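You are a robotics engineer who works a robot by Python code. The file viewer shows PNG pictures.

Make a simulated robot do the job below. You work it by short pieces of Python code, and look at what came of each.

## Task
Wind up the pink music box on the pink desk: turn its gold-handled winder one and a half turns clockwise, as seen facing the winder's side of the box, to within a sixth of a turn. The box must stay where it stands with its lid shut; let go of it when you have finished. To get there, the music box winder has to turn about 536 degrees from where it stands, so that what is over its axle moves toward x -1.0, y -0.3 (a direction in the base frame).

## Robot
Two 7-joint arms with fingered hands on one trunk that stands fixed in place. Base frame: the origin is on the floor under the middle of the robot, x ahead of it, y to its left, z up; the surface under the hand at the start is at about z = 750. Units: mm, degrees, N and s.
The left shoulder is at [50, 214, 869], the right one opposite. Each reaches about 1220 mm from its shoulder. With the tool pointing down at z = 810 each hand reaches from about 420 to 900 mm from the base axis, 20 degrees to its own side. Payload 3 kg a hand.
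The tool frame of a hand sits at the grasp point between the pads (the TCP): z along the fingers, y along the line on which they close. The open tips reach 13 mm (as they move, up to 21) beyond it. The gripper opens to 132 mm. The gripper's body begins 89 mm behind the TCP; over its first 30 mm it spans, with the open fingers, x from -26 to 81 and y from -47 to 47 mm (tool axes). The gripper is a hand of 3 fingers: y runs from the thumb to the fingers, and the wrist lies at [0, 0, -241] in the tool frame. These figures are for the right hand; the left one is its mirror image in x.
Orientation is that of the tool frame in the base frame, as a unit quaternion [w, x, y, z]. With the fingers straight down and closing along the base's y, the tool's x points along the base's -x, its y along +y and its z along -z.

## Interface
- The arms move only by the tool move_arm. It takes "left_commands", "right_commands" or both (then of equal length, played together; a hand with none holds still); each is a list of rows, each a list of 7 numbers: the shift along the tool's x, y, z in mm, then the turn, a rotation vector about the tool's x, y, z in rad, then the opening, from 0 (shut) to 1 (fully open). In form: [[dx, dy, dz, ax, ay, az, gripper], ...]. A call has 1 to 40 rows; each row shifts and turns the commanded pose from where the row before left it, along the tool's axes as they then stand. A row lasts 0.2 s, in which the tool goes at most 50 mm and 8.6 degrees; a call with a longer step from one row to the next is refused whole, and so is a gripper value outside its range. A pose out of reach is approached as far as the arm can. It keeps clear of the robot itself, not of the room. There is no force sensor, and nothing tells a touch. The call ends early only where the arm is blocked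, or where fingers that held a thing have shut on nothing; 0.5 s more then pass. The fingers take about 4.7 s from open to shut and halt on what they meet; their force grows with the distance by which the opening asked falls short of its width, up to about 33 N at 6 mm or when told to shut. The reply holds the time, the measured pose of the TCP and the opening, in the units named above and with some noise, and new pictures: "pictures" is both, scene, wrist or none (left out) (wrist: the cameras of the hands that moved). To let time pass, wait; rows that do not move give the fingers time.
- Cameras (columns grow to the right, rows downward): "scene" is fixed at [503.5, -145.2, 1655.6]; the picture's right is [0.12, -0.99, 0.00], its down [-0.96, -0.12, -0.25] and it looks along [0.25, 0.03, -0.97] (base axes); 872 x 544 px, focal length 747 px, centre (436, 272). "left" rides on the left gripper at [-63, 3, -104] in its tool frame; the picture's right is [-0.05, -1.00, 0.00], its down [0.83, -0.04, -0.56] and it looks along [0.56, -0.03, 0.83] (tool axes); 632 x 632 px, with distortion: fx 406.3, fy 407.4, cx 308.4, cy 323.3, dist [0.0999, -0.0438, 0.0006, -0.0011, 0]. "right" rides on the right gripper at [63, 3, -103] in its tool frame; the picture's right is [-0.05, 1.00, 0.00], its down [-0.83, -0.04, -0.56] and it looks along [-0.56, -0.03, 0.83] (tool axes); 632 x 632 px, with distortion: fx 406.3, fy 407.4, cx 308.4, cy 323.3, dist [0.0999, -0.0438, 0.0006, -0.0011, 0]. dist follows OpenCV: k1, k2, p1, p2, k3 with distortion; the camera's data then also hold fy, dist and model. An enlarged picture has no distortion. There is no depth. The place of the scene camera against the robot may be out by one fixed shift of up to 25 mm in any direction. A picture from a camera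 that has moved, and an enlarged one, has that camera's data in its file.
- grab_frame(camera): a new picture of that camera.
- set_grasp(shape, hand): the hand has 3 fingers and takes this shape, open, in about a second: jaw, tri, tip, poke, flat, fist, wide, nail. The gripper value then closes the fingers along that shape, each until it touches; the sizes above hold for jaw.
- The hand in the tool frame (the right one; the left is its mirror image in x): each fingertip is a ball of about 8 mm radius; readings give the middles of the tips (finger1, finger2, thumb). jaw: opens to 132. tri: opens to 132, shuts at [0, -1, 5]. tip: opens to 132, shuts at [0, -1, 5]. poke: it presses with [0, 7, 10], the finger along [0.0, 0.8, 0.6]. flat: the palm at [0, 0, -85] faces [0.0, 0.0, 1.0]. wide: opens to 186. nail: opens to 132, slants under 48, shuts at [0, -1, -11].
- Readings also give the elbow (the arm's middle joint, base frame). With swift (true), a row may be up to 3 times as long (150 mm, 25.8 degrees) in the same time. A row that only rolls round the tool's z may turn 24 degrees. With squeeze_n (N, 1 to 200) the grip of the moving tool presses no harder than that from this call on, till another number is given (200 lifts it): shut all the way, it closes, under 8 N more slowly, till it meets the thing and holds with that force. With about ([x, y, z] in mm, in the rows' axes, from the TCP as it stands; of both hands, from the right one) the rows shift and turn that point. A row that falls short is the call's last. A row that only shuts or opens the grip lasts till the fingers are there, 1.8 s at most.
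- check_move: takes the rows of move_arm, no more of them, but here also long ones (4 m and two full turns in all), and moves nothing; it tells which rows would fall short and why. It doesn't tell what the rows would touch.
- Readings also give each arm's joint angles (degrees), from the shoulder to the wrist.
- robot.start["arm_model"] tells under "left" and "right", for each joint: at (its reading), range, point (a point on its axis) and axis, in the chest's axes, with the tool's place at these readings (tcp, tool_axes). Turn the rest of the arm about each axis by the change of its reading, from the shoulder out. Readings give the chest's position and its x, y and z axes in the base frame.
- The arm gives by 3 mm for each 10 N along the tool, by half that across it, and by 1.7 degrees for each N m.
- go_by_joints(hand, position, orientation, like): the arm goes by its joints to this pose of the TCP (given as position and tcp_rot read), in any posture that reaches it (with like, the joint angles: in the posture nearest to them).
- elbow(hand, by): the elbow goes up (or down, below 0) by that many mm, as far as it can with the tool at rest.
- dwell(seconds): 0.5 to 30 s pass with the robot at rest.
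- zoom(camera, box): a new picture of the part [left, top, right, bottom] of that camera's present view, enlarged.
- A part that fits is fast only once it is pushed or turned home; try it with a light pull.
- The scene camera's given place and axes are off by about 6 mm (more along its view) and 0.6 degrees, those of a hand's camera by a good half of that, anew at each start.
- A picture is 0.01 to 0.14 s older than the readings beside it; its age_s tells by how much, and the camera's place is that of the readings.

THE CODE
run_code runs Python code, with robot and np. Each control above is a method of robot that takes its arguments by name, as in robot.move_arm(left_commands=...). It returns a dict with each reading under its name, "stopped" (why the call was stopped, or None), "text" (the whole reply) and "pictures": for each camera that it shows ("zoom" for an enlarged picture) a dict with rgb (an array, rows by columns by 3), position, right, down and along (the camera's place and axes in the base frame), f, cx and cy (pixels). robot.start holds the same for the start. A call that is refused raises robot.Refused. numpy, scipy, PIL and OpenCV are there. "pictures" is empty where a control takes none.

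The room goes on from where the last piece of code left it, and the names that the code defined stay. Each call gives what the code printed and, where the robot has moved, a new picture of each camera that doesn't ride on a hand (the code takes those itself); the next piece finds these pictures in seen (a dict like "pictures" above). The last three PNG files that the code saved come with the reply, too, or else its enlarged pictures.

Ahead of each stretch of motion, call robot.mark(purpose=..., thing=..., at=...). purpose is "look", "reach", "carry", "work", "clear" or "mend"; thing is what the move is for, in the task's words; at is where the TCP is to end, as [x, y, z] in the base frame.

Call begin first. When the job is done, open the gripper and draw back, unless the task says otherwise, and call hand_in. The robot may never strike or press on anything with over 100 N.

Request:
begin()

```text
The code runs in /workdir/runs/start0.
time_s: 0.0
left_position: [784.6, 233.7, 925.7]
left_tcp_rot: [0.0, 0.036, 0.999, 0.0]
left_opening: 132.0
left_shape: jaw
left_fingertips: [[-12.0, 73.6, 4.9], [11.7, 74.3, 5.1], [0.6, -74.8, 3.8]]
left_joint angles: [-1.2, 20.0, 1.8, 6.8, -1.8, 30.9, 83.8]
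left_elbow: [535.1, 224.0, 1259.2]
right_position: [685.7, -420.2, 984.0]
right_tcp_rot: [-0.001, 0.037, 0.999, 0.0]
right_opening: 131.9
right_shape: jaw
right_fingertips: [[12.1, 73.6, 4.6], [-12.2, 74.2, 4.6], [0.1, -75.7, 3.8]]
right_joint angles: [12.6, 14.9, 3.7, 11.7, -5.2, 29.4, -103.6]
right_elbow: [455.8, -344.1, 1337.6]
chest position: [1.0, 0.1, 952.8]
chest axes: [[1.0, 0.0, 0.0], [0.0, 1.0, 0.0], [0.0, 0.0, 1.0]]
at 0 s; pictures: scene
```

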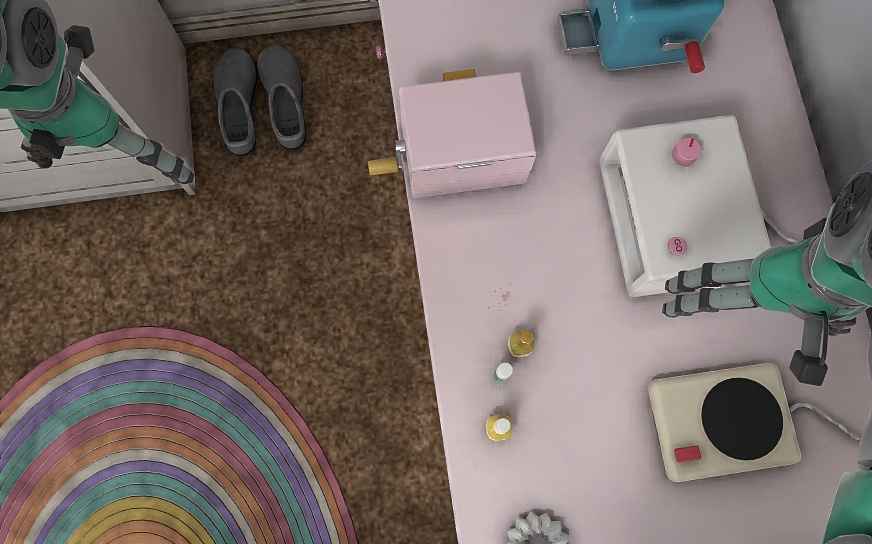

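```python
from PIL import Image
import json
print({k:(v if k!='pictures' else None) for k,v in robot.start.items()})
z=robot.zoom(camera='scene',box=[350,50,560,220])
p=z['pictures']['zoom']; print({k:v for k,v in p.items() if k!='rgb'}, p['rgb'].shape)
Image.fromarray(p['rgb']).save('a.png')
for c in ['left','right']:
    g=robot.grab_frame(camera=c); p=g['pictures'][c]
    print({k:v for k,v in p.items() if k!='rgb'})
    Image.fromarray(p['rgb']).save(c+'.png')
```

```text
{'stopped': None, 'text': 'time_s: 0.0\nleft_position: [784.6, 233.7, 925.7]\nleft_tcp_rot: [0.0, 0.036, 0.999, 0.0]\nleft_opening: 132.0\nleft_shape: jaw\nleft_fingertips: [[-12.0, 73.6, 4.9], [11.7, 74.3, 5.1], [0.6, -74.8, 3.8]]\nleft_joint angles: [-1.2, 20.0, 1.8, 6.8, -1.8, 30.9, 83.8]\nleft_elbow: [535.1, 224.0, 1259.2]\nright_position: [685.7, -420.2, 984.0]\nright_tcp_rot: [-0.001, 0.037, 0.999, 0.0]\nright_opening: 131.9\nright_shape: jaw\nright_fingertips: [[12.1, 73.6, 4.6], [-12.2, 74.2, 4.6], [0.1, -75.7, 3.8]]\nright_joint angles: [12.6, 14.9, 3.7, 11.7, -5.2, 29.4, -103.6]\nright_elbow: [455.8, -344.1, 1337.6]\nchest position: [1.0, 0.1, 952.8]\nchest axes: [[1.0, 0.0, 0.0], [0.0, 1.0, 0.0], [0.0, 0.0, 1.0]]', 'time_s': 0.0, 'left_position': [784.6, 233.7, 925.7], 'left_tcp_rot': [0.0, 0.036, 0.999, 0.0], 'left_opening': 132.0, 'left_shape': 'jaw', 'left_fingertips': [[-12.0, 73.6, 4.9], [11.7, 74.3, 5.1], [0.6, -74.8, 3.8]], 'left_joint angles': [-1.2, 20.0, 1.8, 6.8, -1.8, 30.9, 83.8], 'left_elbow': [535.1, 224.0, 1259.2], 'right_position': [685.7, -420.2, 984.0], 'right_tcp_rot': [-0.001, 0.037, 0.999, 0.0], 'right_opening': 131.9, 'right_shape': 'jaw', 'right_fingertips': [[12.1, 73.6, 4.6], [-12.2, 74.2, 4.6], [0.1, -75.7, 3.8]], 'right_joint angles': [12.6, 14.9, 3.7, 11.7, -5.2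, 29.4, -103.6], 'right_elbow': [455.8, -344.1, 1337.6], 'chest position': [1.0, 0.1, 952.8], 'chest axes': [[1.0, 0.0, 0.0], [0.0, 1.0, 0.0], [0.0, 0.0, 1.0]], 'pictures': None, 'arm_model': {'left': {'at': [-1.17, 20.02, 1.82, 6.78, -1.82, 30.94, 83.83], 'range': [[-141.0, 141.0], [-24.0, 37.0], [-36.0, 36.0], [-17.0, 37.0], [-164.0, 164.0], [-39.0, 39.0], [-172.0, 172.0]], 'point': [[50.0, 213.7, -85.0], [124.7, 212.2, 129.2], [255.9, 211.9, 204.8], [538.4, 224.9, 306.1], [614.1, 227.7, 309.8], [785.0, 233.9, 212.2], [785.0, 233.9, 152.2]], 'axis': [[0.0, 0.0, 1.0], [0.0613, 2.9994, 0.0], [-0.998, 0.0204, 1.7331], [-0.1383, 3.9956, -0.1267], [-0.9982, -0.0361, -0.0483], [-0.1084, 2.998, 0.0001], [0.0007, 0.0, 1.0]], 'slides': [False, False, False, False, False, False, False], 'tcp': [784.8, 233.9, -29.2], 'tool_axes': [[-0.9974, 0.0716, 0.0007], [0.0716, 0.9974, 0.0], [-0.0007, 0.0, -1.0]]}, 'right': {'at': [12.64, 14.92, 3.69, 11.7, -5.24, 29.42, -103.56], 'range': [[-141.0, 141.0], [-24.0, 37.0], [-36.0, 36.0], [-17.0, 37.0], [-164.0, 164.0], [-39.0, 39.0], [-172.0, 172.0]], 'point': [[50.0, -213.8, -85.0], [105.8, -226.3, 138.9], [208.7, -254.3, 246.4], [454.3, -346.4, 381.9], [526.4, -369.4, 379.6], [685.9, -420.3, 272.3], [685.8, -420.3, 212.3]], 'axis': [[0.0, 0.0, -1.0], [0.6566, 2.9273, 0.0], [1.3858, -0.3108, -1.4082], [1.2209, 3.7916, 0.3646], [0.9523, -0.3036, -0.0312], [0.9113, 2.8582, -0.0003], [-0.001, 0.0002, -1.0]], 'slides': [False, False, False, False, False, False, False], 'tcp': [685.6, -420.2, 30.9], 'tool_axes': [[-0.9974, 0.0719, 0.001], [0.0719, 0.9974, 0.0001], [-0.001, 0.0002, -1.0]]}}}
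{'position': array([ 503.5, -145.2, 1655.6]), 'right': array([ 0.1222, -0.9925,  0.    ]), 'down': array([-0.961 , -0.1183, -0.2499]), 'along': array([ 0.248 ,  0.0305, -0.9683]), 'f': 2391.4, 'cx': 375.2, 'cy': 710.4, 'age_s': 0.085} (544, 872, 3)
{'position': array([ 848.4,  232.3, 1027.5]), 'right': array([-2.150e-02, -9.998e-01,  8.000e-04]), 'down': array([-0.831 ,  0.0183,  0.5561]), 'along': array([-0.556 ,  0.0112, -0.8311]), 'f': 406.3, 'cx': 308.4, 'cy': 323.3, 'fy': 407.4, 'dist': array([ 0.0999, -0.0438,  0.0006, -0.0011,  0.    ]), 'model': 'radial', 'age_s': 0.087}
{'position': array([ 622.3, -411.1, 1089. ]), 'right': array([0.1224, 0.9924, 0.0012]), 'down': array([ 0.8262, -0.1025,  0.5539]), 'along': array([ 0.5499, -0.0668, -0.8326]), 'f': 406.3, 'cx': 308.4, 'cy': 323.3, 'fy': 407.4, 'dist': array([ 0.0999, -0.0438,  0.0006, -0.0011,  0.    ]), 'model': 'radial', 'age_s': 0.096}
at 0 s; pictures: a.png, left.png, right.png
```

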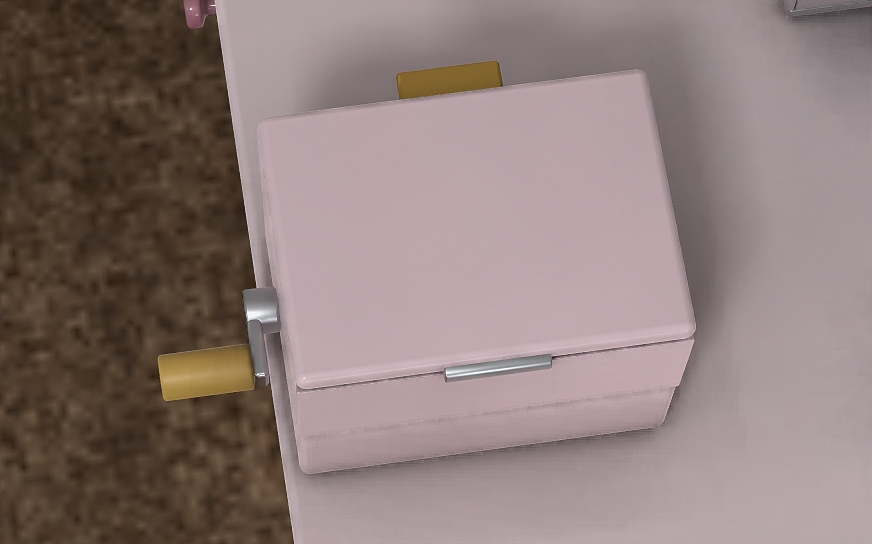

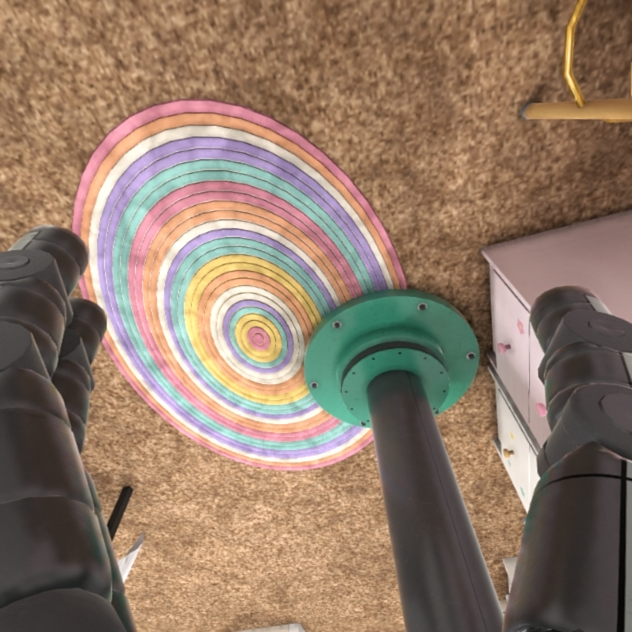

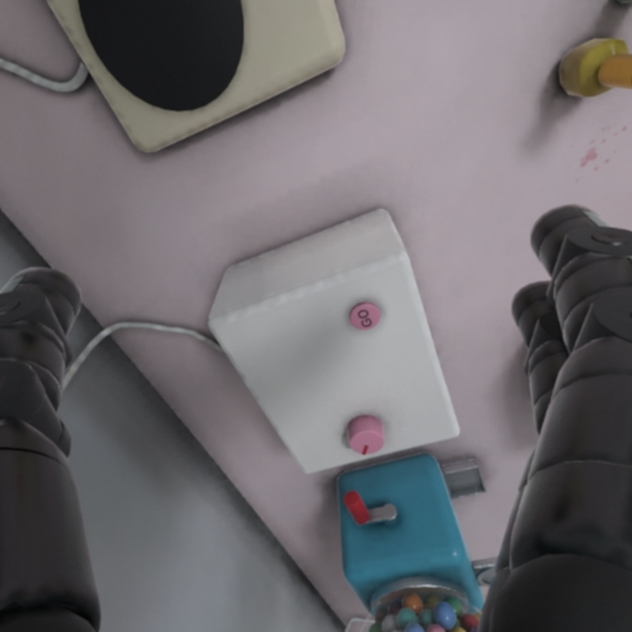

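```python
def ray(p,u,v):
    if 'dist' in p and p.get('dist') is not None:
        import cv2
        K=np.array([[p['f'],0,p['cx']],[0,p.get('fy',p['f']),p['cy']],[0,0,1]])
        x,y=cv2.undistortPoints(np.array([[[u,v]]],float),K,np.array(p['dist']))[0,0]
    else:
        x=(u-p['cx'])/p['f']; y=(v-p['cy'])/p['f']
    d=np.array(p['right'])*x+np.array(p['down'])*y+np.array(p['along'])
    return np.array(p['position'],float), d/np.linalg.norm(d)
def atz(p,u,v,z):
    o,d=ray(p,u,v); return o+d*(z-o[2])/d[2]
def proj(p,X):
    X=np.asarray(X,float)-p['position']
    zc=X@np.array(p['along']); x=X@np.array(p['right'])/zc; y=X@np.array(p['down'])/zc
    if 'dist' in p and p.get('dist') is not None:
        k1,k2,p1,p2,k3=p['dist']; r2=x*x+y*y; s=1+k1*r2+k2*r2*r2+k3*r2**3
        x,y=x*s+2*p1*x*y+p2*(r2+2*x*x), y*s+p1*(r2+2*y*y)+2*p2*x*y
    return np.stack([x*p['f']+p['cx'], y*p.get('fy',p['f'])+p['cy']],-1)
Z0=z['pictures']['zoom']
z1=robot.zoom(camera='scene',box=[350,125,440,195]); Z1=z1['pictures']['zoom']
print({k:v for k,v in Z1.items() if k!='rgb'})
Image.fromarray(Z1['rgb']).save('a.png')
z2=robot.zoom(camera='scene',box=[0,0,420,260]); Z2=z2['pictures']['zoom']
Image.fromarray(Z2['rgb']).save('b.png')
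for uv in [(303,473),(664,427)]: print(atz(Z0,*uv,750))
for zz in [800,820,840,860,880]:
    print(zz,[atz(Z0,*uv,zz).round(0) for uv in [(258,120),(645,68),(696,335),(298,388)]])
S=robot.start['pictures']['scene']
print([atz(S,*uv,750).round() for uv in [(378,0),(456,543),(773,0),(830,185)]])
```

```text
{'position': array([ 503.5, -145.2, 1655.6]), 'right': array([ 0.1222, -0.9925,  0.    ]), 'down': array([-0.961 , -0.1183, -0.2499]), 'along': array([ 0.248 ,  0.0305, -0.9683]), 'f': 5807.7, 'cx': 754.6, 'cy': 1142.4, 'age_s': 0.085}
[829.56812622 -75.89099808 750.        ]
[ 866.86861618 -217.88537742  750.        ]
800 [array([956., -43., 800.]), array([ 997., -192.,  800.]), array([ 886., -223.,  800.]), array([846., -73., 800.])]
820 [array([945., -45., 820.]), array([ 986., -191.,  820.]), array([ 877., -221.,  820.]), array([838., -75., 820.])]
840 [array([935., -48., 840.]), array([ 974., -190.,  840.]), array([ 868., -219.,  840.]), array([830., -77., 840.])]
860 [array([924., -50., 860.]), array([ 963., -189.,  860.]), array([ 859., -217.,  860.]), array([822., -78., 860.])]
880 [array([914., -53., 880.]), array([ 951., -188.,  880.]), array([ 850., -215.,  880.]), array([814., -80., 880.])]
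[array([1111.,   10.,  750.]), array([ 420., -179.,  750.]), array([1177., -531.,  750.]), array([ 913., -607.,  750.])]
at 0 s; pictures: a.png, b.png
```

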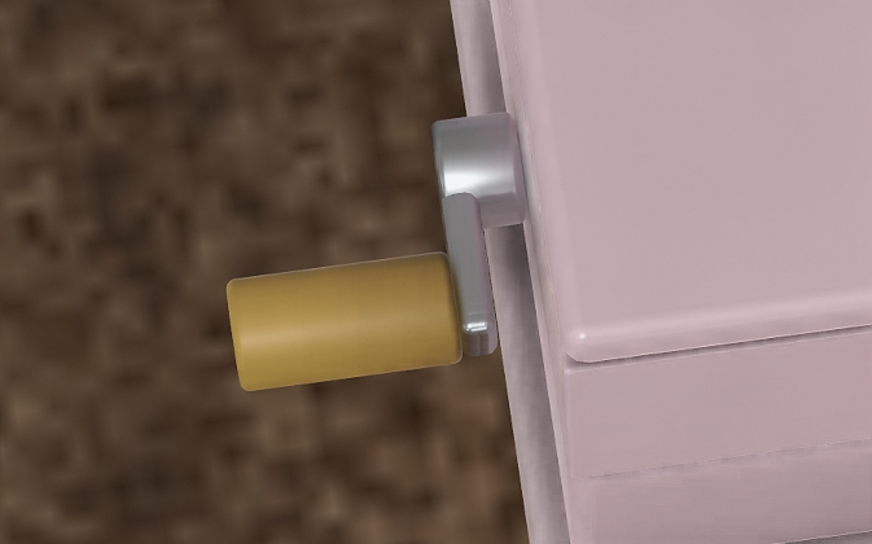

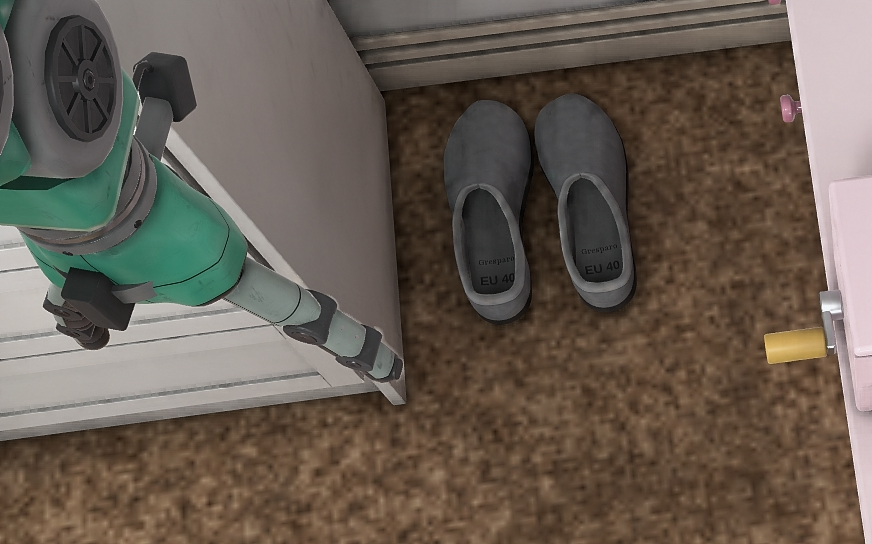

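```python
from scipy.spatial.transform import Rotation as Rot, Slerp
a=np.radians(15.1); T=np.array([np.cos(a),np.sin(a),0]); N=np.array([-np.sin(a),np.cos(a),0]); UP=np.array([0,0,1.])
def tn(X): X=np.asarray(X); return np.array([X@T,X@N,X[2]])
def B(t,n,z): return T*t+N*n+UP*z
print('lid',[tn(atz(Z0,*uv,840)).round(1) for uv in [(258,120),(645,68),(696,335),(298,388)]])
print('tab',[tn(atz(Z0,*uv,835)).round(1) for uv in [(397,73),(499,61)]])
print('hinge',[tn(atz(Z0,*uv,835)).round(1) for uv in [(445,375),(551,361)]])
for zz in [770,785,800,815,830,845]:
    print(zz,'hub out',tn(atz(Z1,439,176,zz)).round(1),'hub in',tn(atz(Z1,518,168,zz)).round(1),'h base',tn(atz(Z1,455,307,zz)).round(1),'h end',tn(atz(Z1,234,336,zz)).round(1))
print('edge',[tn(atz(S,*uv,750)).round() for uv in [(378,0),(456,543)]])
print('wardrobe',atz(S,195,193,0),atz(S,186,45,0),atz(S,0,212,0))
def Rq(q): return Rot.from_quat([q[1],q[2],q[3],q[0]]).as_matrix()
def qR(R): q=Rot.from_matrix(R).as_quat(); return [q[3],q[0],q[1],q[2]]
def pose(r,h): return np.array(r[h+'_position'],float),Rq(r[h+'_tcp_rot'])
def rows_from(p0,R0,path):
    rows=[];p,R=p0,R0
    for (p1,R1,g) in path:
        rows.append([*(R.T@(p1-p)),*Rot.from_matrix(R.T@R1).as_rotvec(),float(g)]); p,R=p1,R1
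    return [[float(x) for x in r] for r in rows]
def ease(s): return s*s*(3-2*s)
def seg(p0,R0,g0,p1,R1,g1,n,ctrl=None,e=True):
    out=[]; rv=Rot.from_matrix(R0.T@R1).as_rotvec()
    for i in range(1,n+1):
        s=i/n; s=(0.5*ease(s)+0.5*s) if e else s
        p=p0+(p1-p0)*s if ctrl is None else (1-s)**2*p0+2*s*(1-s)*ctrl+s*s*p1
        out.append((p,R0@Rot.from_rotvec(rv*s).as_matrix(),g0+(g1-g0)*i/n))
    return out
pl,Rl=pose(robot.start,'left'); pr,Rr=pose(robot.start,'right')
print(tn(pl),tn(pr))
for name,x in [('cam up',-UP),('cam far',-T),('cam 45',-(T+UP)/2**.5),('cam near',T)]:
    R1=np.column_stack([x,np.cross(-N,x),-N])
    path=seg(pl,Rl,1,B(815,-190,810),R1,0.5,30)
    path+=seg(B(815,-190,810),R1,.5,B(815,-260,810),R1,0.5,2)
    for k in range(8): path.append((B(836+40*np.cos(k*np.pi/4),-260,805+40*np.sin(k*np.pi/4)),R1,.5))
    print(name,robot.check_move(left_commands=rows_from(pl,Rl,path))['text'])
```

```text
lid [array([ 890. , -289.6,  840. ]), array([ 890.9, -437.4,  840. ]), array([ 781. , -437.6,  840. ]), array([ 780.9, -290.2,  840. ])]
tab [array([ 904.8, -344.6,  835. ]), array([ 904.3, -383.8,  835. ])]
hinge [array([ 780.4, -344.5,  835. ]), array([ 780.4, -383.9,  835. ])]
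770 hub out [ 844.4 -275.2  770. ] hub in [ 844.  -288.2  770. ] h base [ 821.1 -274.8  770. ] h end [ 821.2 -238.4  770. ]
785 hub out [ 837.7 -275.1  785. ] hub in [ 837.3 -288.   785. ] h base [ 814.8 -274.8  785. ] h end [ 814.9 -239.   785. ]
800 hub out [ 831.  -275.1  800. ] hub in [ 830.6 -287.7  800. ] h base [ 808.5 -274.7  800. ] h end [ 808.5 -239.6  800. ]
815 hub out [ 824.3 -275.   815. ] hub in [ 823.9 -287.4  815. ] h base [ 802.2 -274.7  815. ] h end [ 802.2 -240.1  815. ]
830 hub out [ 817.6 -274.9  830. ] hub in [ 817.2 -287.1  830. ] h base [ 795.9 -274.6  830. ] h end [ 795.9 -240.7  830. ]
845 hub out [ 810.9 -274.9  845. ] hub in [ 810.5 -286.8  845. ] h base [ 789.6 -274.5  845. ] h end [ 789.6 -241.2  845. ]
edge [array([1075., -279.,  750.]), array([ 359., -282.,  750.])]
wardrobe [1048.72508249  493.00921329    0.        ] [1429.32707154  594.046157      0.        ] [946.73808834 935.65918245   0.        ]
[818.38972986  21.23911636 925.7       ] [ 552.56058846 -584.31954107  984.        ]
cam up left hand would fall short: row 33, 40 (row 33: joint 2 at its end (1 is at the shoulder); short by 6.0 mm and 0.0 degrees; no clear posture reaches the last pose from here; it does with the tool turned by [14.0, 4.0, 0.0] degrees about the base axes)
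left fingertips at the last pose, as now bent (base frame): [[975.0, -11.0, 787.0], [975.0, -11.0, 763.0], [831.0, -49.0, 775.0]]
cam far left hand would fall short: row 33, 40 (row 33: joint 2 at its end (1 is at the shoulder); short by 6.0 mm and 0.0 degrees; no clear posture reaches the last pose from here; it does with the tool turned by [14.0, 4.0, 0.0] degrees about the base axes)
left fingertips at the last pose, as now bent (base frame): [[915.0, -27.0, 702.0], [892.0, -34.0, 702.0], [904.0, -30.0, 851.0]]
cam 45 left hand would fall short: row 33, 40 (row 33: joint 2 at its end (1 is at the shoulder); short by 6.0 mm and 0.0 degrees; no clear posture reaches the last pose from here; it does with the tool turned by [14.0, 4.0, 0.0] degrees about the base axes)
left fingertips at the last pose, as now bent (base frame): [[962.0, -15.0, 731.0], [946.0, -19.0, 715.0], [852.0, -43.0, 828.0]]
cam near left hand would fall short: row 33, 40 (row 33: joint 2 at its end (1 is at the shoulder); short by 6.0 mm and 0.0 degrees; no clear posture reaches the last pose from here; it does with the tool turned by [14.0, 4.0, 0.0] degrees about the base axes)
left fingertips at the last pose, as now bent (base frame): [[892.0, -34.0, 850.0], [915.0, -28.0, 850.0], [904.0, -30.0, 701.0]]
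at 0 s; pictures: scene
```

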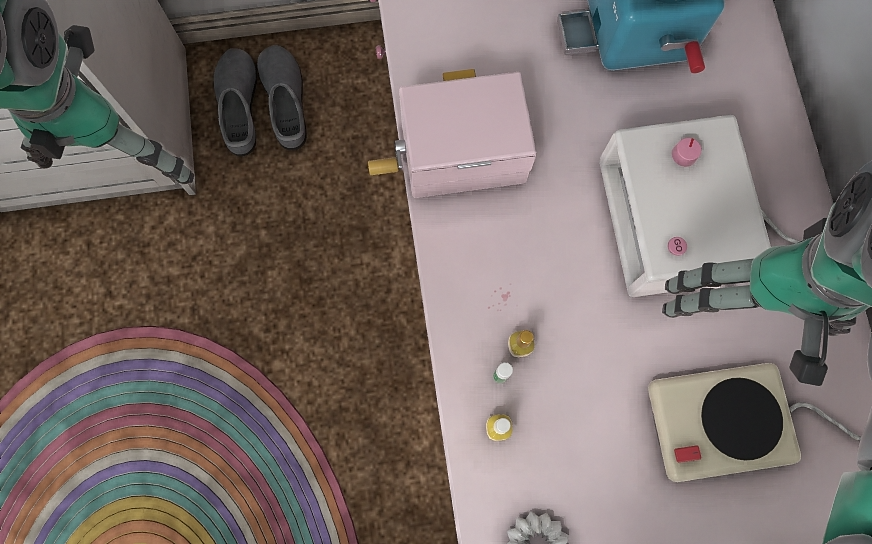

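```python
from scipy.optimize import least_squares, minimize
AM=robot.start['arm_model']; CH=np.array(robot.start['chest position'])
def fk(h,q,pts=False):
    m=AM[h]; R=np.eye(3); t=np.zeros(3); P=[]
    for i in range(7):
        ax=np.array(m['axis'][i]); pt=np.array(m['point'][i])
        P.append(R@pt+t+CH)
        Ri=Rot.from_rotvec(ax*np.radians(q[i]-m['at'][i])).as_matrix()
        t=R@(pt-Ri@pt)+t; R=R@Ri
    p=R@np.array(m['tcp'])+t+CH; Rt=R@np.array(m['tool_axes']).T
    return (p,Rt,P) if pts else (p,Rt)
def ik(h,p,R,q0,w=1e-2):
    rg=np.array(AM[h]['range'])
    def f(q):
        pp,RR=fk(h,q); return np.r_[pp-p,300*Rot.from_matrix(RR@R.T).as_rotvec(),w*(q-q0)]
    s=least_squares(f,np.clip(q0,rg[:,0]+.01,rg[:,1]-.01),bounds=(rg[:,0],rg[:,1])); return s.x,np.linalg.norm(s.fun[:6])
Rup=np.column_stack([-UP,np.cross(-N,-UP),-N])
q=np.array(AM['left']['at'])
for (p,R,g) in seg(pl,Rl,1,B(815,-190,810),Rup,0.5,10):
    q,e=ik('left',p,R,q); print(q.round(1),round(e,1))
for k in range(8):
    p=B(835.5+30*np.cos(k*np.pi/4),-255,790+30*np.sin(k*np.pi/4))
    q,e=ik('left',p,Rup,q); print(k,q.round(1),round(e,1),[x.round() for x in fk('left',q,True)[2][3:6]])
for rad in [25,30,35]:
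  for lean in [(0,0),(5,0),(0,5),(8,0),(0,8)]:
    R1=Rot.from_rotvec(UP*np.radians(lean[1])).as_matrix()@Rot.from_rotvec(T*np.radians(lean[0])).as_matrix()@Rup
    path=seg(pl,Rl,1,B(815,-190,810),R1,0.5,20)
    for k in range(16): path.append((B(835.5-rad*np.cos(k*np.pi/8),-255,790-rad*np.sin(k*np.pi/8)),R1,.5))
    print(rad,lean,robot.check_move(left_commands=rows_from(pl,Rl,path))['text'].split('\n')[0][:150])
```

```text
[-1.7 19.3  3.   8.7  1.1 27.7 78.9] 0.0
[-2.9 18.8  5.2 10.6  5.5 23.9 69.9] 0.0
[-5.6 18.8  9.5 12.2 11.6 20.3 55.3] 0.0
[-11.7  19.3  17.3  12.8  19.1  18.4  34.7] 0.0
[-20.9  20.4  26.6  11.5  28.   19.9  13.2] 0.0
[-29.2  23.2  32.6   8.8  42.2  24.1  -2.5] 0.0
[-30.5  27.5  32.2   7.3  61.7  27.9 -13. ] 0.0
[-26.4  31.1  27.8   6.2  78.5  30.5 -20. ] 0.0
[-18.3  33.8  20.9   4.3  90.3  31.7 -22.9] 0.0
[  3.1  35.4   5.9   2.   93.2  30.2 -23.9] 1.2
0 [ -1.4  35.2   5.9   2.3  95.2  26.8 -24.4] 54.2 [array([538., 265., 913.]), array([605., 278., 882.]), array([776., 205., 816.])]
1 [ -1.4  34.8   5.9   2.2  94.8  27.2 -23. ] 41.7 [array([541., 265., 922.]), array([610., 278., 892.]), array([782., 205., 830.])]
2 [ -1.7  34.7   5.9   2.2  94.8  27.8 -22.9] 24.1 [array([542., 263., 922.]), array([610., 276., 893.]), array([782., 202., 831.])]
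3 [ -2.   35.2   5.9   2.3  95.2  28.3 -24.3] 11.6 [array([538., 260., 913.]), array([606., 273., 882.]), array([776., 198., 817.])]
4 [ -2.2  35.8   5.9   2.3  95.9  28.3 -26.3] 12.0 [array([533., 258., 900.]), array([600., 271., 867.]), array([767., 195., 796.])]
5 [ -2.2  36.2   5.9   2.4  96.2  27.8 -27.7] 25.1 [array([529., 259., 892.]), array([595., 271., 856.]), array([761., 196., 783.])]
6 [ -2.   36.2   5.9   2.4  96.2  27.2 -27.6] 42.7 [array([529., 261., 892.]), array([595., 274., 857.]), array([761., 199., 783.])]
7 [ -1.6  35.7   5.9   2.3  95.8  26.8 -26.3] 54.6 [array([533., 263., 901.]), array([599., 277., 867.]), array([768., 203., 797.])]
25 (0, 0) every row is in reach
25 (5, 0) every row is in reach
25 (0, 5) every row is in reach
25 (8, 0) every row is in reach
25 (0, 8) every row is in reach
30 (0, 0) left hand would fall short: row 28 (row 28: joint 2 at its end (1 is at the shoulder); short by 11.0 mm and 0.0 degrees; another posture of the arm re
30 (5, 0) every row is in reach
30 (0, 5) every row is in reach
30 (8, 0) every row is in reach
30 (0, 8) every row is in reach
35 (0, 0) left hand would fall short: row 27, 28, 29 (row 27: joint 2 at its end (1 is at the shoulder); short by 8.0 mm and 0.0 degrees; another posture of the
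35 (5, 0) every row is in reach
35 (0, 5) every row is in reach
35 (8, 0) every row is in reach
35 (0, 8) every row is in reach
at 0 s; pictures: scene
```

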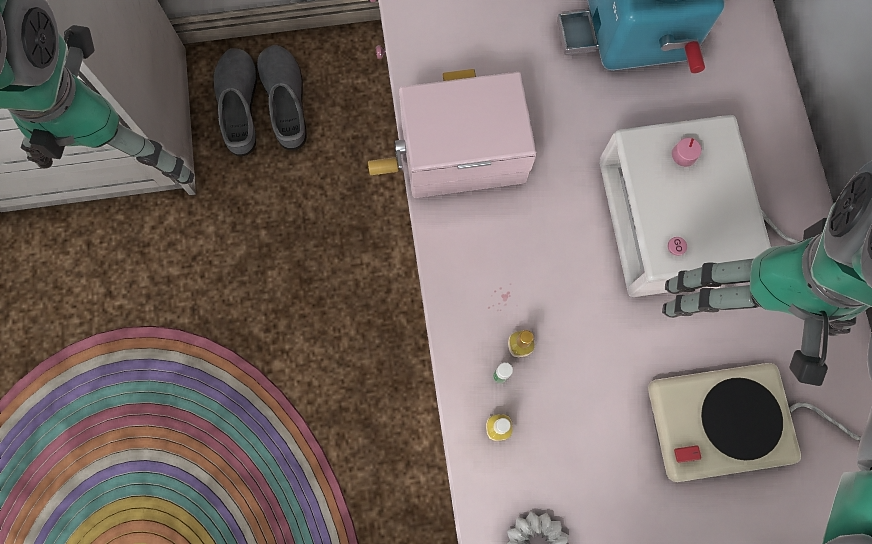

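```python
def ik(h,p,R,q0,it=200):
    rg=np.array(AM[h]['range']); q=np.array(q0,float)
    sc=np.array([np.linalg.norm(a) for a in AM[h]['axis']])
    def f(q):
        pp,RR=fk(h,q); return np.r_[pp-p,300*Rot.from_matrix(RR@R.T).as_rotvec()]
    for _ in range(it):
        e=f(q)
        if np.linalg.norm(e)<0.05: break
        J=np.column_stack([(f(q+np.eye(7)[i]*0.01/sc[i])-e)/0.01 for i in range(7)])
        free=np.ones(7,bool)
        for _ in range(3):
            Jf=J*free; dq=-Jf.T@np.linalg.solve(Jf@Jf.T+0.05*np.eye(6),e)
            dq*=min(1,3/np.abs(dq).max()); qn=q+dq/sc
            bad=(qn<rg[:,0])|(qn>rg[:,1])
            if not bad.any(): break
            free&=~bad
        q=np.clip(qn,rg[:,0],rg[:,1])
    return q,np.linalg.norm(f(q))
for lean in [(0,0),(5,0),(0,5),(5,5),(10,0)]:
    R1=Rot.from_rotvec(UP*np.radians(lean[1])).as_matrix()@Rot.from_rotvec(T*np.radians(lean[0])).as_matrix()@Rup
    q=np.array(AM['left']['at'])
    for (p,R,g) in seg(pl,Rl,1,B(815,-190,810),R1,0.5,10): q,e=ik('left',p,R,q)
    print(lean,q.round(1))
    for k in range(0,8):
        p=B(835.5-32*np.cos(k*np.pi/4),-255,790-32*np.sin(k*np.pi/4))
        q,e=ik('left',p,R1,q)
        if k in (0,2,3,4,6): print('  ',k,q.round(1),round(e,1))
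for sgn in [1,-1]:
    x=-N*sgn; Rb=np.column_stack([x,np.cross(-UP,x),-UP])
    q=np.array(AM['right']['at'])
    path=seg(pr,Rr,1,B(835,-322,900),Rb,1,15)+seg(B(835,-322,900),Rb,1,B(835,-322,805),Rb,1,3)
    for (p,R,g) in path: q,e=ik('right',p,R,q)
    print(sgn,Rb[:,1],q.round(1),e,robot.check_move(right_commands=rows_from(pr,Rr,path))['text'])
```

```text
(0, 0) [  3.1  35.4   5.9   2.   93.2  30.2 -23.9]
   0 [ -2.7  35.9   6.2   2.1  95.9  28.4 -25.7] 10.7
   2 [ -2.5  36.3   6.3   2.1  95.7  27.4 -27. ] 43.7
   3 [ -2.1  35.8   6.3   2.1  95.1  27.  -25.7] 56.3
   4 [ -1.9  35.2   6.3   2.1  94.6  27.  -23.7] 55.8
   6 [ -2.1  34.8   6.2   2.   94.5  28.  -22.1] 23.6
(5, 0) [ -4.7  33.4  11.3   4.5  87.9  30.6 -27.9]
   0 [ -3.1  35.5   6.5   1.4  90.7  27.9 -21.1] 4.5
   2 [ -2.9  35.9   6.6   1.4  90.4  27.  -22.6] 37.3
   3 [ -2.5  35.4   6.5   1.4  89.7  26.6 -21.2] 50.3
   4 [ -2.3  34.8   6.5   1.3  89.1  26.6 -19.2] 50.3
   6 [ -2.6  34.3   6.5   1.3  89.1  27.6 -17.4] 18.4
(0, 5) [-12.   33.5  16.1   6.8  94.8  31.  -36.1]
   0 [-10.8  35.   11.3   5.1  99.8  28.6 -34.2] 0.0
   2 [ -1.3  36.2   5.2   3.   98.5  26.3 -30.9] 29.5
   3 [ -1.   35.8   5.2   2.8  97.9  25.8 -29.1] 42.1
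   4 [ -0.8  35.2   5.2   2.7  97.2  25.7 -26.8] 41.4
   6 [ -1.1  34.7   5.2   2.8  96.9  26.7 -25.4] 8.9
(5, 5) [-13.6  32.3  17.5   7.5  88.5  30.1 -35.9]
   0 [-14.6  33.6  14.1   6.3  94.   28.1 -34.5] 0.0
   2 [ -0.4  35.7   4.6   2.5  93.2  25.4 -26.5] 22.8
   3 [ -0.1  35.3   4.6   2.3  92.5  25.  -24.6] 35.8
   4 [  0.1  34.7   4.6   2.2  91.6  25.  -22.2] 35.6
   6 [ -2.   34.4   5.9   1.9  91.4  26.3 -19.7] 3.3
(10, 0) [ -6.9  32.1  12.9   5.6  81.9  29.9 -28.5]
   0 [ -5.8  34.    8.3   2.9  85.7  27.7 -22.3] 0.0
   2 [ -1.1  35.1   5.3   1.4  84.7  26.2 -19.7] 31.2
   3 [ -0.8  34.7   5.3   1.2  83.9  25.9 -18. ] 44.6
   4 [ -0.6  34.1   5.3   1.2  83.2  26.  -15.9] 45.1
   6 [ -0.9  33.5   5.3   1.2  83.3  27.  -14.4] 13.5
1 [-0.96547263 -0.26050451  0.        ] [   5.1   26.8  -10.5   -2.1    0.9   33.  -171.9] 84.31468865098442 right hand would fall short: row 11, 12, 13, 14, 15, 16, 17, 18 (row 11: joint 6 at its end (1 is at the shoulder); short by 24.0 mm and 7.0 degrees; no clear posture reaches the last pose from here; it does with the tool turned by [4.0, -14.0, 0.0] degrees about the base axes)
right fingertips at the last pose, as now bent (base frame): [[821.0, -124.0, 801.0], [815.0, -101.0, 801.0], [962.0, -73.0, 802.0]]
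-1 [ 0.96547263  0.26050451 -0.        ] [-9.5 27.4  0.6 -2.9 -0.2 34.  -7. ] 65.02865765647186 right hand would fall short: row 11, 12, 13, 14, 15 (row 11: joint 6 at its end (1 is at the shoulder); short by 20.0 mm and 4.0 degrees; no clear posture reaches the last pose from here; it does with the tool turned by [13.0, -7.0, 0.0] degrees about the base axes)
right fingertips at the last pose, as now bent (base frame): [[958.0, -62.0, 801.0], [964.0, -85.0, 801.0], [817.0, -113.0, 802.0]]
at 0 s; pictures: scene
```

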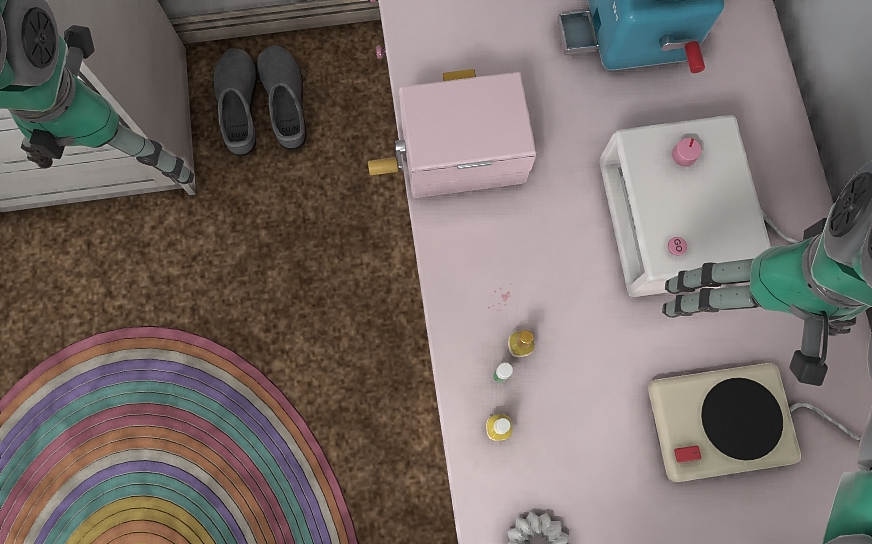

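```python
import cv2
def tips(r,h):
    p,R=pose(r,h); return [p+R@np.array(t) for t in r[h+'_fingertips']]
def draw(p,pts,rad=None,name=None,col=(255,0,0),img=None):
    im=np.ascontiguousarray(p['rgb'].copy()) if img is None else img
    for X in pts:
        uv=proj(p,X); d=(np.asarray(X)-p['position'])@p['along']
        r=2 if rad is None else rad*p['f']/d
        cv2.circle(im,(int(uv[0]*16),int(uv[1]*16)),int(r*16),col,1,cv2.LINE_AA,4)
    if name: Image.fromarray(im).save(name)
    return im
za=robot.zoom(camera='scene',box=[120,130,240,205])['pictures']['zoom']
zb=robot.zoom(camera='scene',box=[630,255,750,330])['pictures']['zoom']
draw(za,tips(robot.start,'left'),8,'a.png'); draw(zb,tips(robot.start,'right'),8,'b.png')
print(za['f'],[proj(za,x).round() for x in tips(robot.start,'left')],[proj(zb,x).round() for x in tips(robot.start,'right')])
Rd=np.column_stack([-T,N,-UP])
for lean in [10,15,20,25]:
    Rb=Rot.from_rotvec(-N*np.radians(lean)).as_matrix()@Rd
    path=seg(pr,Rr,1,B(830,-345,900),Rb,.4,15)+seg(B(830,-345,900),Rb,.4,B(845,-345,835),Rb,.4,3)
    print(lean,Rb[:,2].round(2),robot.check_move(right_commands=rows_from(pr,Rr,path))['text'][:250])
```

```text
5420.5 [array([-498.,  -31.]), array([-554.,  114.]), array([446., 225.])] [array([322., 311.]), array([339., 130.]), array([1508.,  444.])]
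10 [ 0.17  0.05 -0.98] right hand would fall short: row 15 (row 15: the arm can't take that pose from this posture; short by 11.0 mm and 1.0 degrees; no clear posture reaches the last pose from here; it does with the tool turned by [-14.0, -4.0, -3.0] degrees about the bas
15 [ 0.25  0.07 -0.97] every row is in reach
right fingertips at the last pose, as now bent (base frame): [[876.0, -44.0, 828.0], [898.0, -38.0, 834.0], [926.0, -185.0, 832.0]]
20 [ 0.33  0.09 -0.94] every row is in reach
right fingertips at the last pose, as now bent (base frame): [[877.0, -44.0, 827.0], [898.0, -38.0, 835.0], [926.0, -184.0, 832.0]]
25 [ 0.41  0.11 -0.91] every row is in reach
right fingertips at the last pose, as now bent (base frame): [[877.0, -43.0, 826.0], [898.0, -38.0, 837.0], [927.0, -184.0, 832.0]]
at 0 s; pictures: scene, a.png, b.png
```

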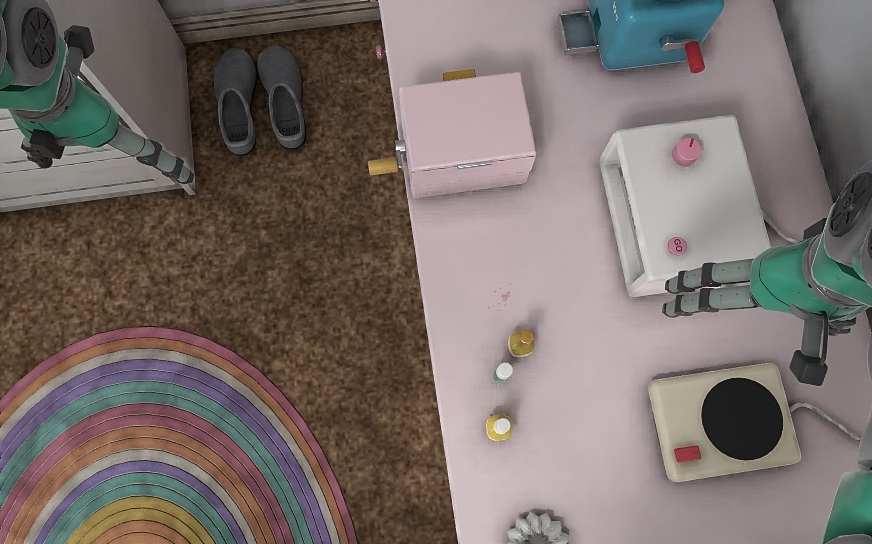

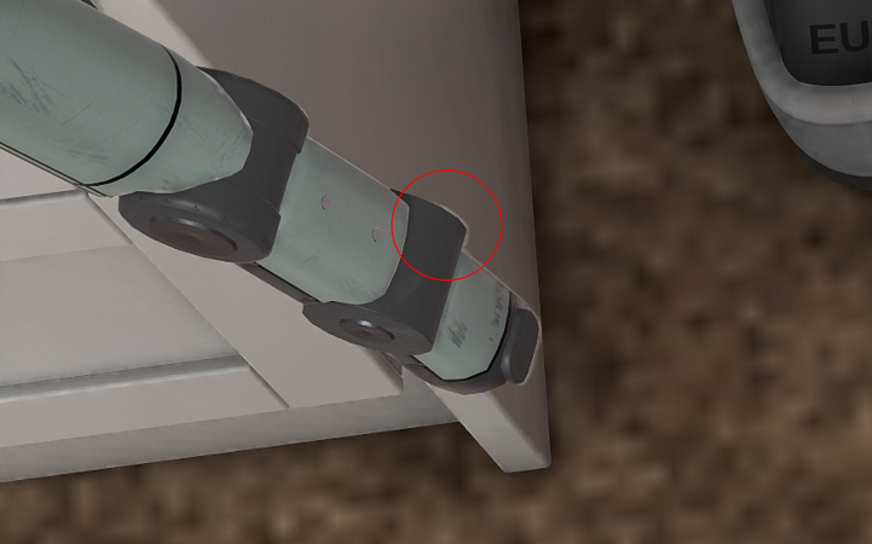

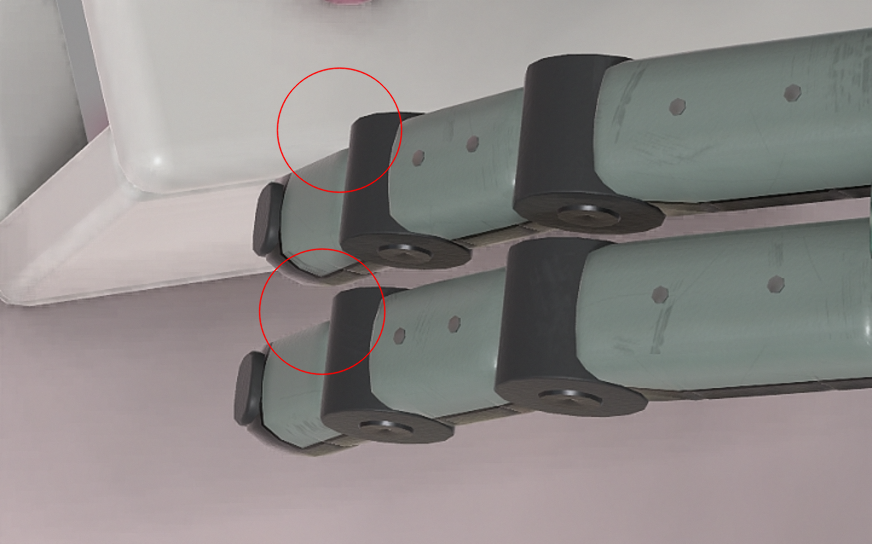

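```python
DS=np.array([10,2,14.])
def fix(p): q=dict(p); q['position']=np.array(p['position'])+DS; return q
print([tn(atz(fix(Z0),*uv,750)).round(1) for uv in [(303,473),(664,427)]])
print('lid',[tn(atz(fix(Z0),*uv,841)).round(1) for uv in [(258,120),(645,68),(696,335),(298,388)]])
print(tn(atz(fix(Z1),439,176,791)))
def leanR(a,b,R=Rup): return Rot.from_rotvec(UP*np.radians(b)).as_matrix()@Rot.from_rotvec(T*np.radians(a)).as_matrix()@R
for tc,zc in [(852,790),(862,785)]:
  for lean in [(0,0),(0,5),(0,8),(0,11),(0,15),(10,0),(15,0),(20,0),(5,5),(10,5),(5,10),(10,10)]:
    R1=leanR(*lean); rad=32
    path=seg(pl,Rl,1,B(820,-185,815),R1,0.5,20)
    for k in range(17): path.append((B(tc-rad*np.cos(k*np.pi/8),-252,zc-rad*np.sin(k*np.pi/8)),R1,.5))
    print(tc,lean,robot.check_move(left_commands=rows_from(pl,Rl,path))['text'].split('\n')[0][:150])
```

```text
[array([ 796.5, -290.3,  750. ]), array([ 795.5, -439.4,  750. ])]
lid [array([ 907.2, -290.5,  841. ]), array([ 908.1, -440.7,  841. ]), array([ 796.5, -440.9,  841. ]), array([ 796.4, -291.1,  841. ])]
[ 851.48078828 -275.82495668  791.        ]
852 (0, 0) left hand would fall short: row 26, 27, 28, 29, 30 (row 26: joint 2 at its end (1 is at the shoulder); short by 12.0 mm and 0.0 degrees; another postu
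852 (0, 5) every row is in reach
852 (0, 8) every row is in reach
852 (0, 11) every row is in reach
852 (0, 15) every row is in reach
852 (10, 0) left hand would fall short: row 28, 29 (row 28: joint 2 at its end (1 is at the shoulder); short by 11.0 mm and 0.0 degrees; another posture of the ar
852 (15, 0) every row is in reach
852 (20, 0) every row is in reach
852 (5, 5) every row is in reach
852 (10, 5) every row is in reach
852 (5, 10) every row is in reach
852 (10, 10) every row is in reach
862 (0, 0) left hand would fall short: row 25, 26, 27, 28, 29, 30, 31, 32 (row 25: joint 2 at its end (1 is at the shoulder); short by 11.0 mm and 0.0 degrees; a
862 (0, 5) left hand would fall short: row 27, 28, 29 (row 27: joint 2 at its end (1 is at the shoulder); short by 9.0 mm and 0.0 degrees; another posture of the
862 (0, 8) every row is in reach
862 (0, 11) every row is in reach
862 (0, 15) every row is in reach
862 (10, 0) left hand would fall short: row 26, 27, 28, 29, 30 (row 26: joint 2 at its end (1 is at the shoulder); short by 5.0 mm and 0.0 degrees; another postur
862 (15, 0) left hand would fall short: row 27, 28, 29, 30 (row 27: joint 2 at its end (1 is at the shoulder); short by 7.0 mm and 0.0 degrees; another posture of
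862 (20, 0) left hand would fall short: row 27, 28, 29, 30 (row 27: joint 2 at its end (1 is at the shoulder); short by 6.0 mm and 0.0 degrees; another posture of
862 (5, 5) every row is in reach
862 (10, 5) every row is in reach
862 (5, 10) every row is in reach
862 (10, 10) every row is in reach
at 0 s; pictures: scene
```

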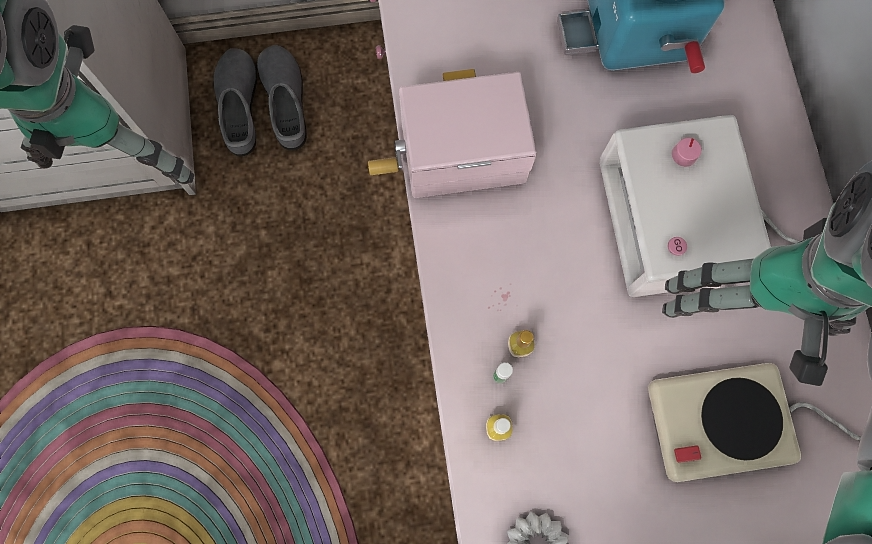

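```python
def tri(obs):
    A=np.zeros((3,3));b=np.zeros(3);rs=[ray(p,*uv) for p,uv in obs]
    for o,d in rs: M=np.eye(3)-np.outer(d,d);A+=M;b+=M@o
    X=np.linalg.solve(A,b); return X,[round(float(np.linalg.norm(np.cross(X-o,d))),1) for o,d in rs]
RC0=robot.grab_frame(camera='right')['pictures']['right']
for nm,a_,b_ in [('GO',(677,246),(365,316)),('knob',(688,149),(367,437)),('stain',(505,296),(590,155)),('red',(698,68),(351,497))]:
    X,e=tri([(fix(S),a_),(RC0,b_)]); print(nm,tn(X).round(),e)
Rfar=np.column_stack([-T,np.cross(-N,-T),-N])
RL=leanR(0,10,Rfar)
RR=Rot.from_rotvec(T*np.radians(3.5)).as_matrix()@Rot.from_rotvec(-N*np.radians(20)).as_matrix()@Rd
print('tips z',[(RR@np.array(t))[2].round(1) for t in [(12,33,12),(-12,33,12),(0,-33,11)]])
PL1=B(815,-180,808); PR1=B(830,-350,900)
n=16
pathL=seg(pl,Rl,1,PL1,RL,0.38,n,ctrl=B(790,-80,830))
pathR=seg(pr,Rr,1,PR1,RR,0.40,n,ctrl=B(770,-380,990))
rl=rows_from(pl,Rl,pathL); rr=rows_from(pr,Rr,pathR)
for r in (rl,rr): r=np.array(r); print(np.linalg.norm(r[:,:3],axis=1).max(),np.degrees(np.linalg.norm(r[:,3:6],axis=1).max()))
pL=pathL+[(B(852-32*np.cos(k*np.pi/8),-252,790-32*np.sin(k*np.pi/8)),RL,.2) for k in range(17)]
pR=pathR+[(B(846,-350,850),RR,.4)]*17
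print(robot.check_move(left_commands=rows_from(pl,Rl,pL),right_commands=rows_from(pr,Rr,pR))['text'])
```

```text
GO [ 662. -583.  835.] [2.0, 2.0]
knob [ 777. -619.  844.] [1.5, 1.5]
stain [ 647. -386.  747.] [4.0, 4.0]
red [ 896. -671.  813.] [0.1, 0.1]
tips z [np.float64(-13.3), np.float64(-5.1), np.float64(-12.3)]
18.56710776314464 7.293521222267326
33.62805134142171 2.151488902572147
every row is in reach
left fingertips at the last pose, as now bent (base frame): [[870.0, -29.0, 715.0], [848.0, -39.0, 715.0], [859.0, -33.0, 864.0]]
right fingertips at the last pose, as now bent (base frame): [[879.0, -48.0, 847.0], [901.0, -43.0, 855.0], [929.0, -189.0, 843.0]]
at 0 s; pictures: scene
```

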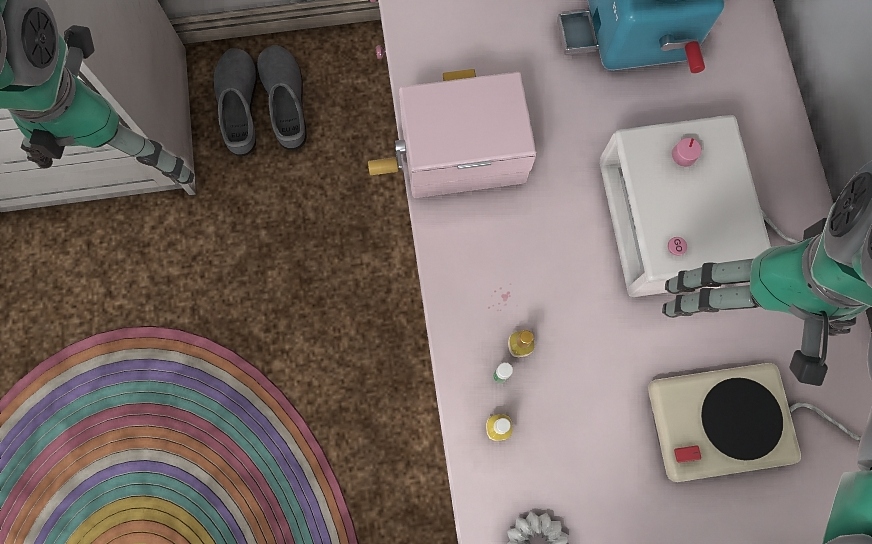

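```python
robot.mark(purpose='reach',thing='gold-handled winder (left hand) and music box lid (right hand)',at=[float(x) for x in PL1])
r=robot.move_arm(left_commands=rl,right_commands=rr,pictures='both')
print(r['text'])
cmd={'left':(PL1,RL,0.38),'right':(PR1,RR,0.40)}
r1=r; L1=r['pictures']['left']; RC1=r['pictures']['right']
Image.fromarray(L1['rgb']).save('left.png'); Image.fromarray(RC1['rgb']).save('right.png')
print(tn(r['left_position']),tn(r['right_position']))
```

```text
time_s: 3.9
left_position: [833.2, 39.3, 805.6]
left_tcp_rot: [-0.153, 0.156, -0.69, 0.69]
left_opening: 49.5
left_shape: jaw
left_fingertips: [[-11.7, 31.6, 4.7], [11.2, 31.5, 4.7], [0.1, -34.2, 4.3]]
left_joint angles: [-25.1, 29.1, 27.1, 12.0, 85.6, 30.4, 44.0]
left_elbow: [537.4, 277.1, 985.5]
right_position: [892.2, -122.1, 902.7]
right_tcp_rot: [0.17, -0.123, 0.976, 0.054]
right_opening: 51.2
right_shape: jaw
right_fingertips: [[12.5, 34.5, 5.0], [-11.9, 33.9, 5.6], [-0.5, -35.4, 4.1]]
right_joint angles: [-1.0, 21.6, -1.6, 6.8, 9.0, 23.0, -101.9]
right_elbow: [552.1, -186.9, 1222.0]
left joints allow a turn about the tool's z of: [230.0, -140.0]
right joints allow a turn about the tool's z of: [280.0, -80.0]
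chest position: [1.0, 0.1, 952.8]
chest axes: [[1.0, 0.0, 0.0], [0.0, 1.0, 0.0], [0.0, 0.0, 1.0]]
[ 814.66962324 -179.10928221  805.6       ] [ 829.58708077 -350.30633084  902.7       ]
at 4 s; pictures: scene, left.png, right.png
```

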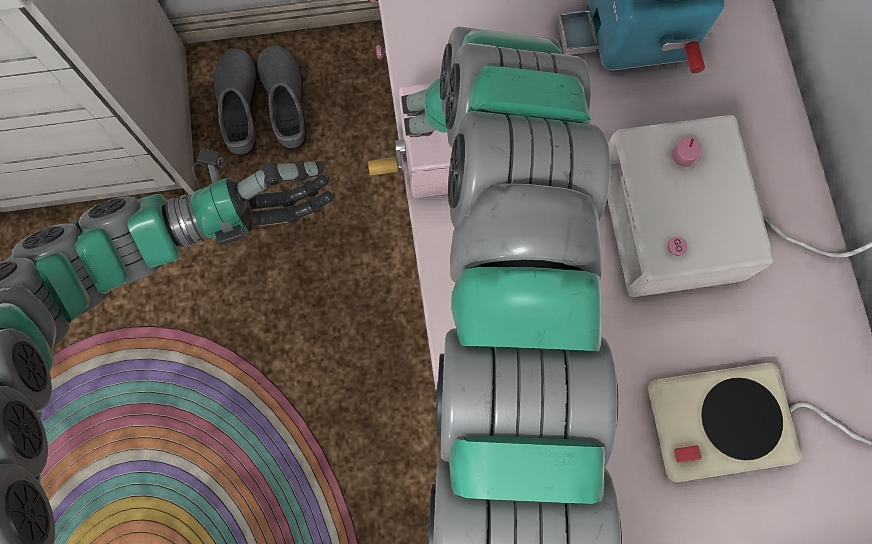

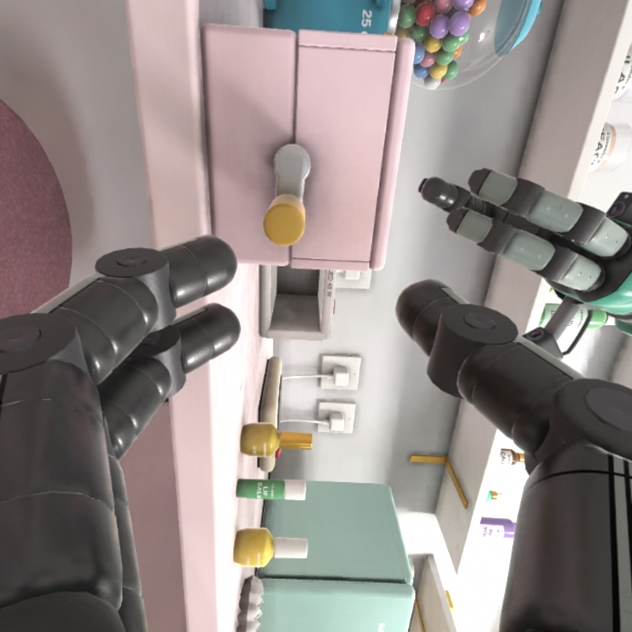

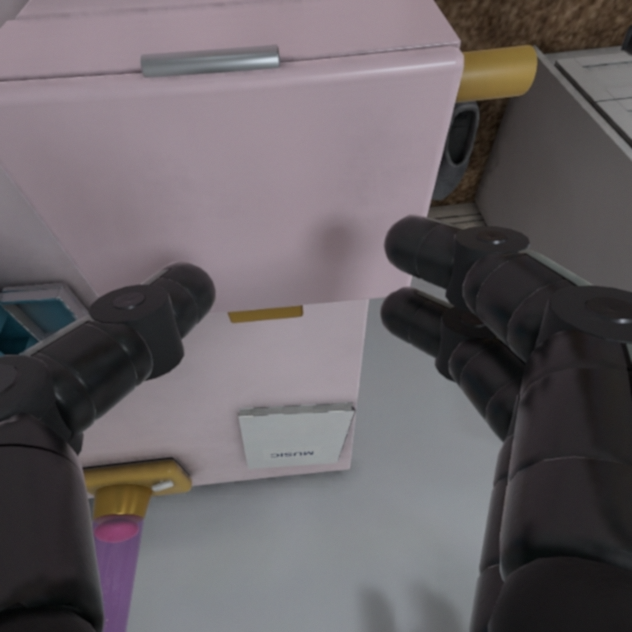

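```python
ZL1=robot.zoom(camera='left',box=[220,125,360,265])['pictures']['zoom']
print({k:v for k,v in ZL1.items() if k!='rgb'})
Image.fromarray(ZL1['rgb']).save('a.png')
ZL1b=robot.zoom(camera='left',box=[160,10,510,360])['pictures']['zoom']
draw(ZL1b,tips(r,'left')+tips(r,'right'),8,'b.png')
ZS1=robot.zoom(camera='scene',box=[280,110,450,216])['pictures']['zoom']
draw(fix(ZS1),tips(r,'left')+tips(r,'right'),8,'c.png')
```

```text
{'position': array([846. , 160.4, 803.2]), 'right': array([0.0498, 0.0231, 0.9985]), 'down': array([-0.9877,  0.1496,  0.0458]), 'along': array([-0.1482, -0.9885,  0.0303]), 'f': 1845.1, 'cx': 398.3, 'cy': 887.3, 'age_s': 0.075}
at 4 s; pictures: a.png, b.png, c.png
```

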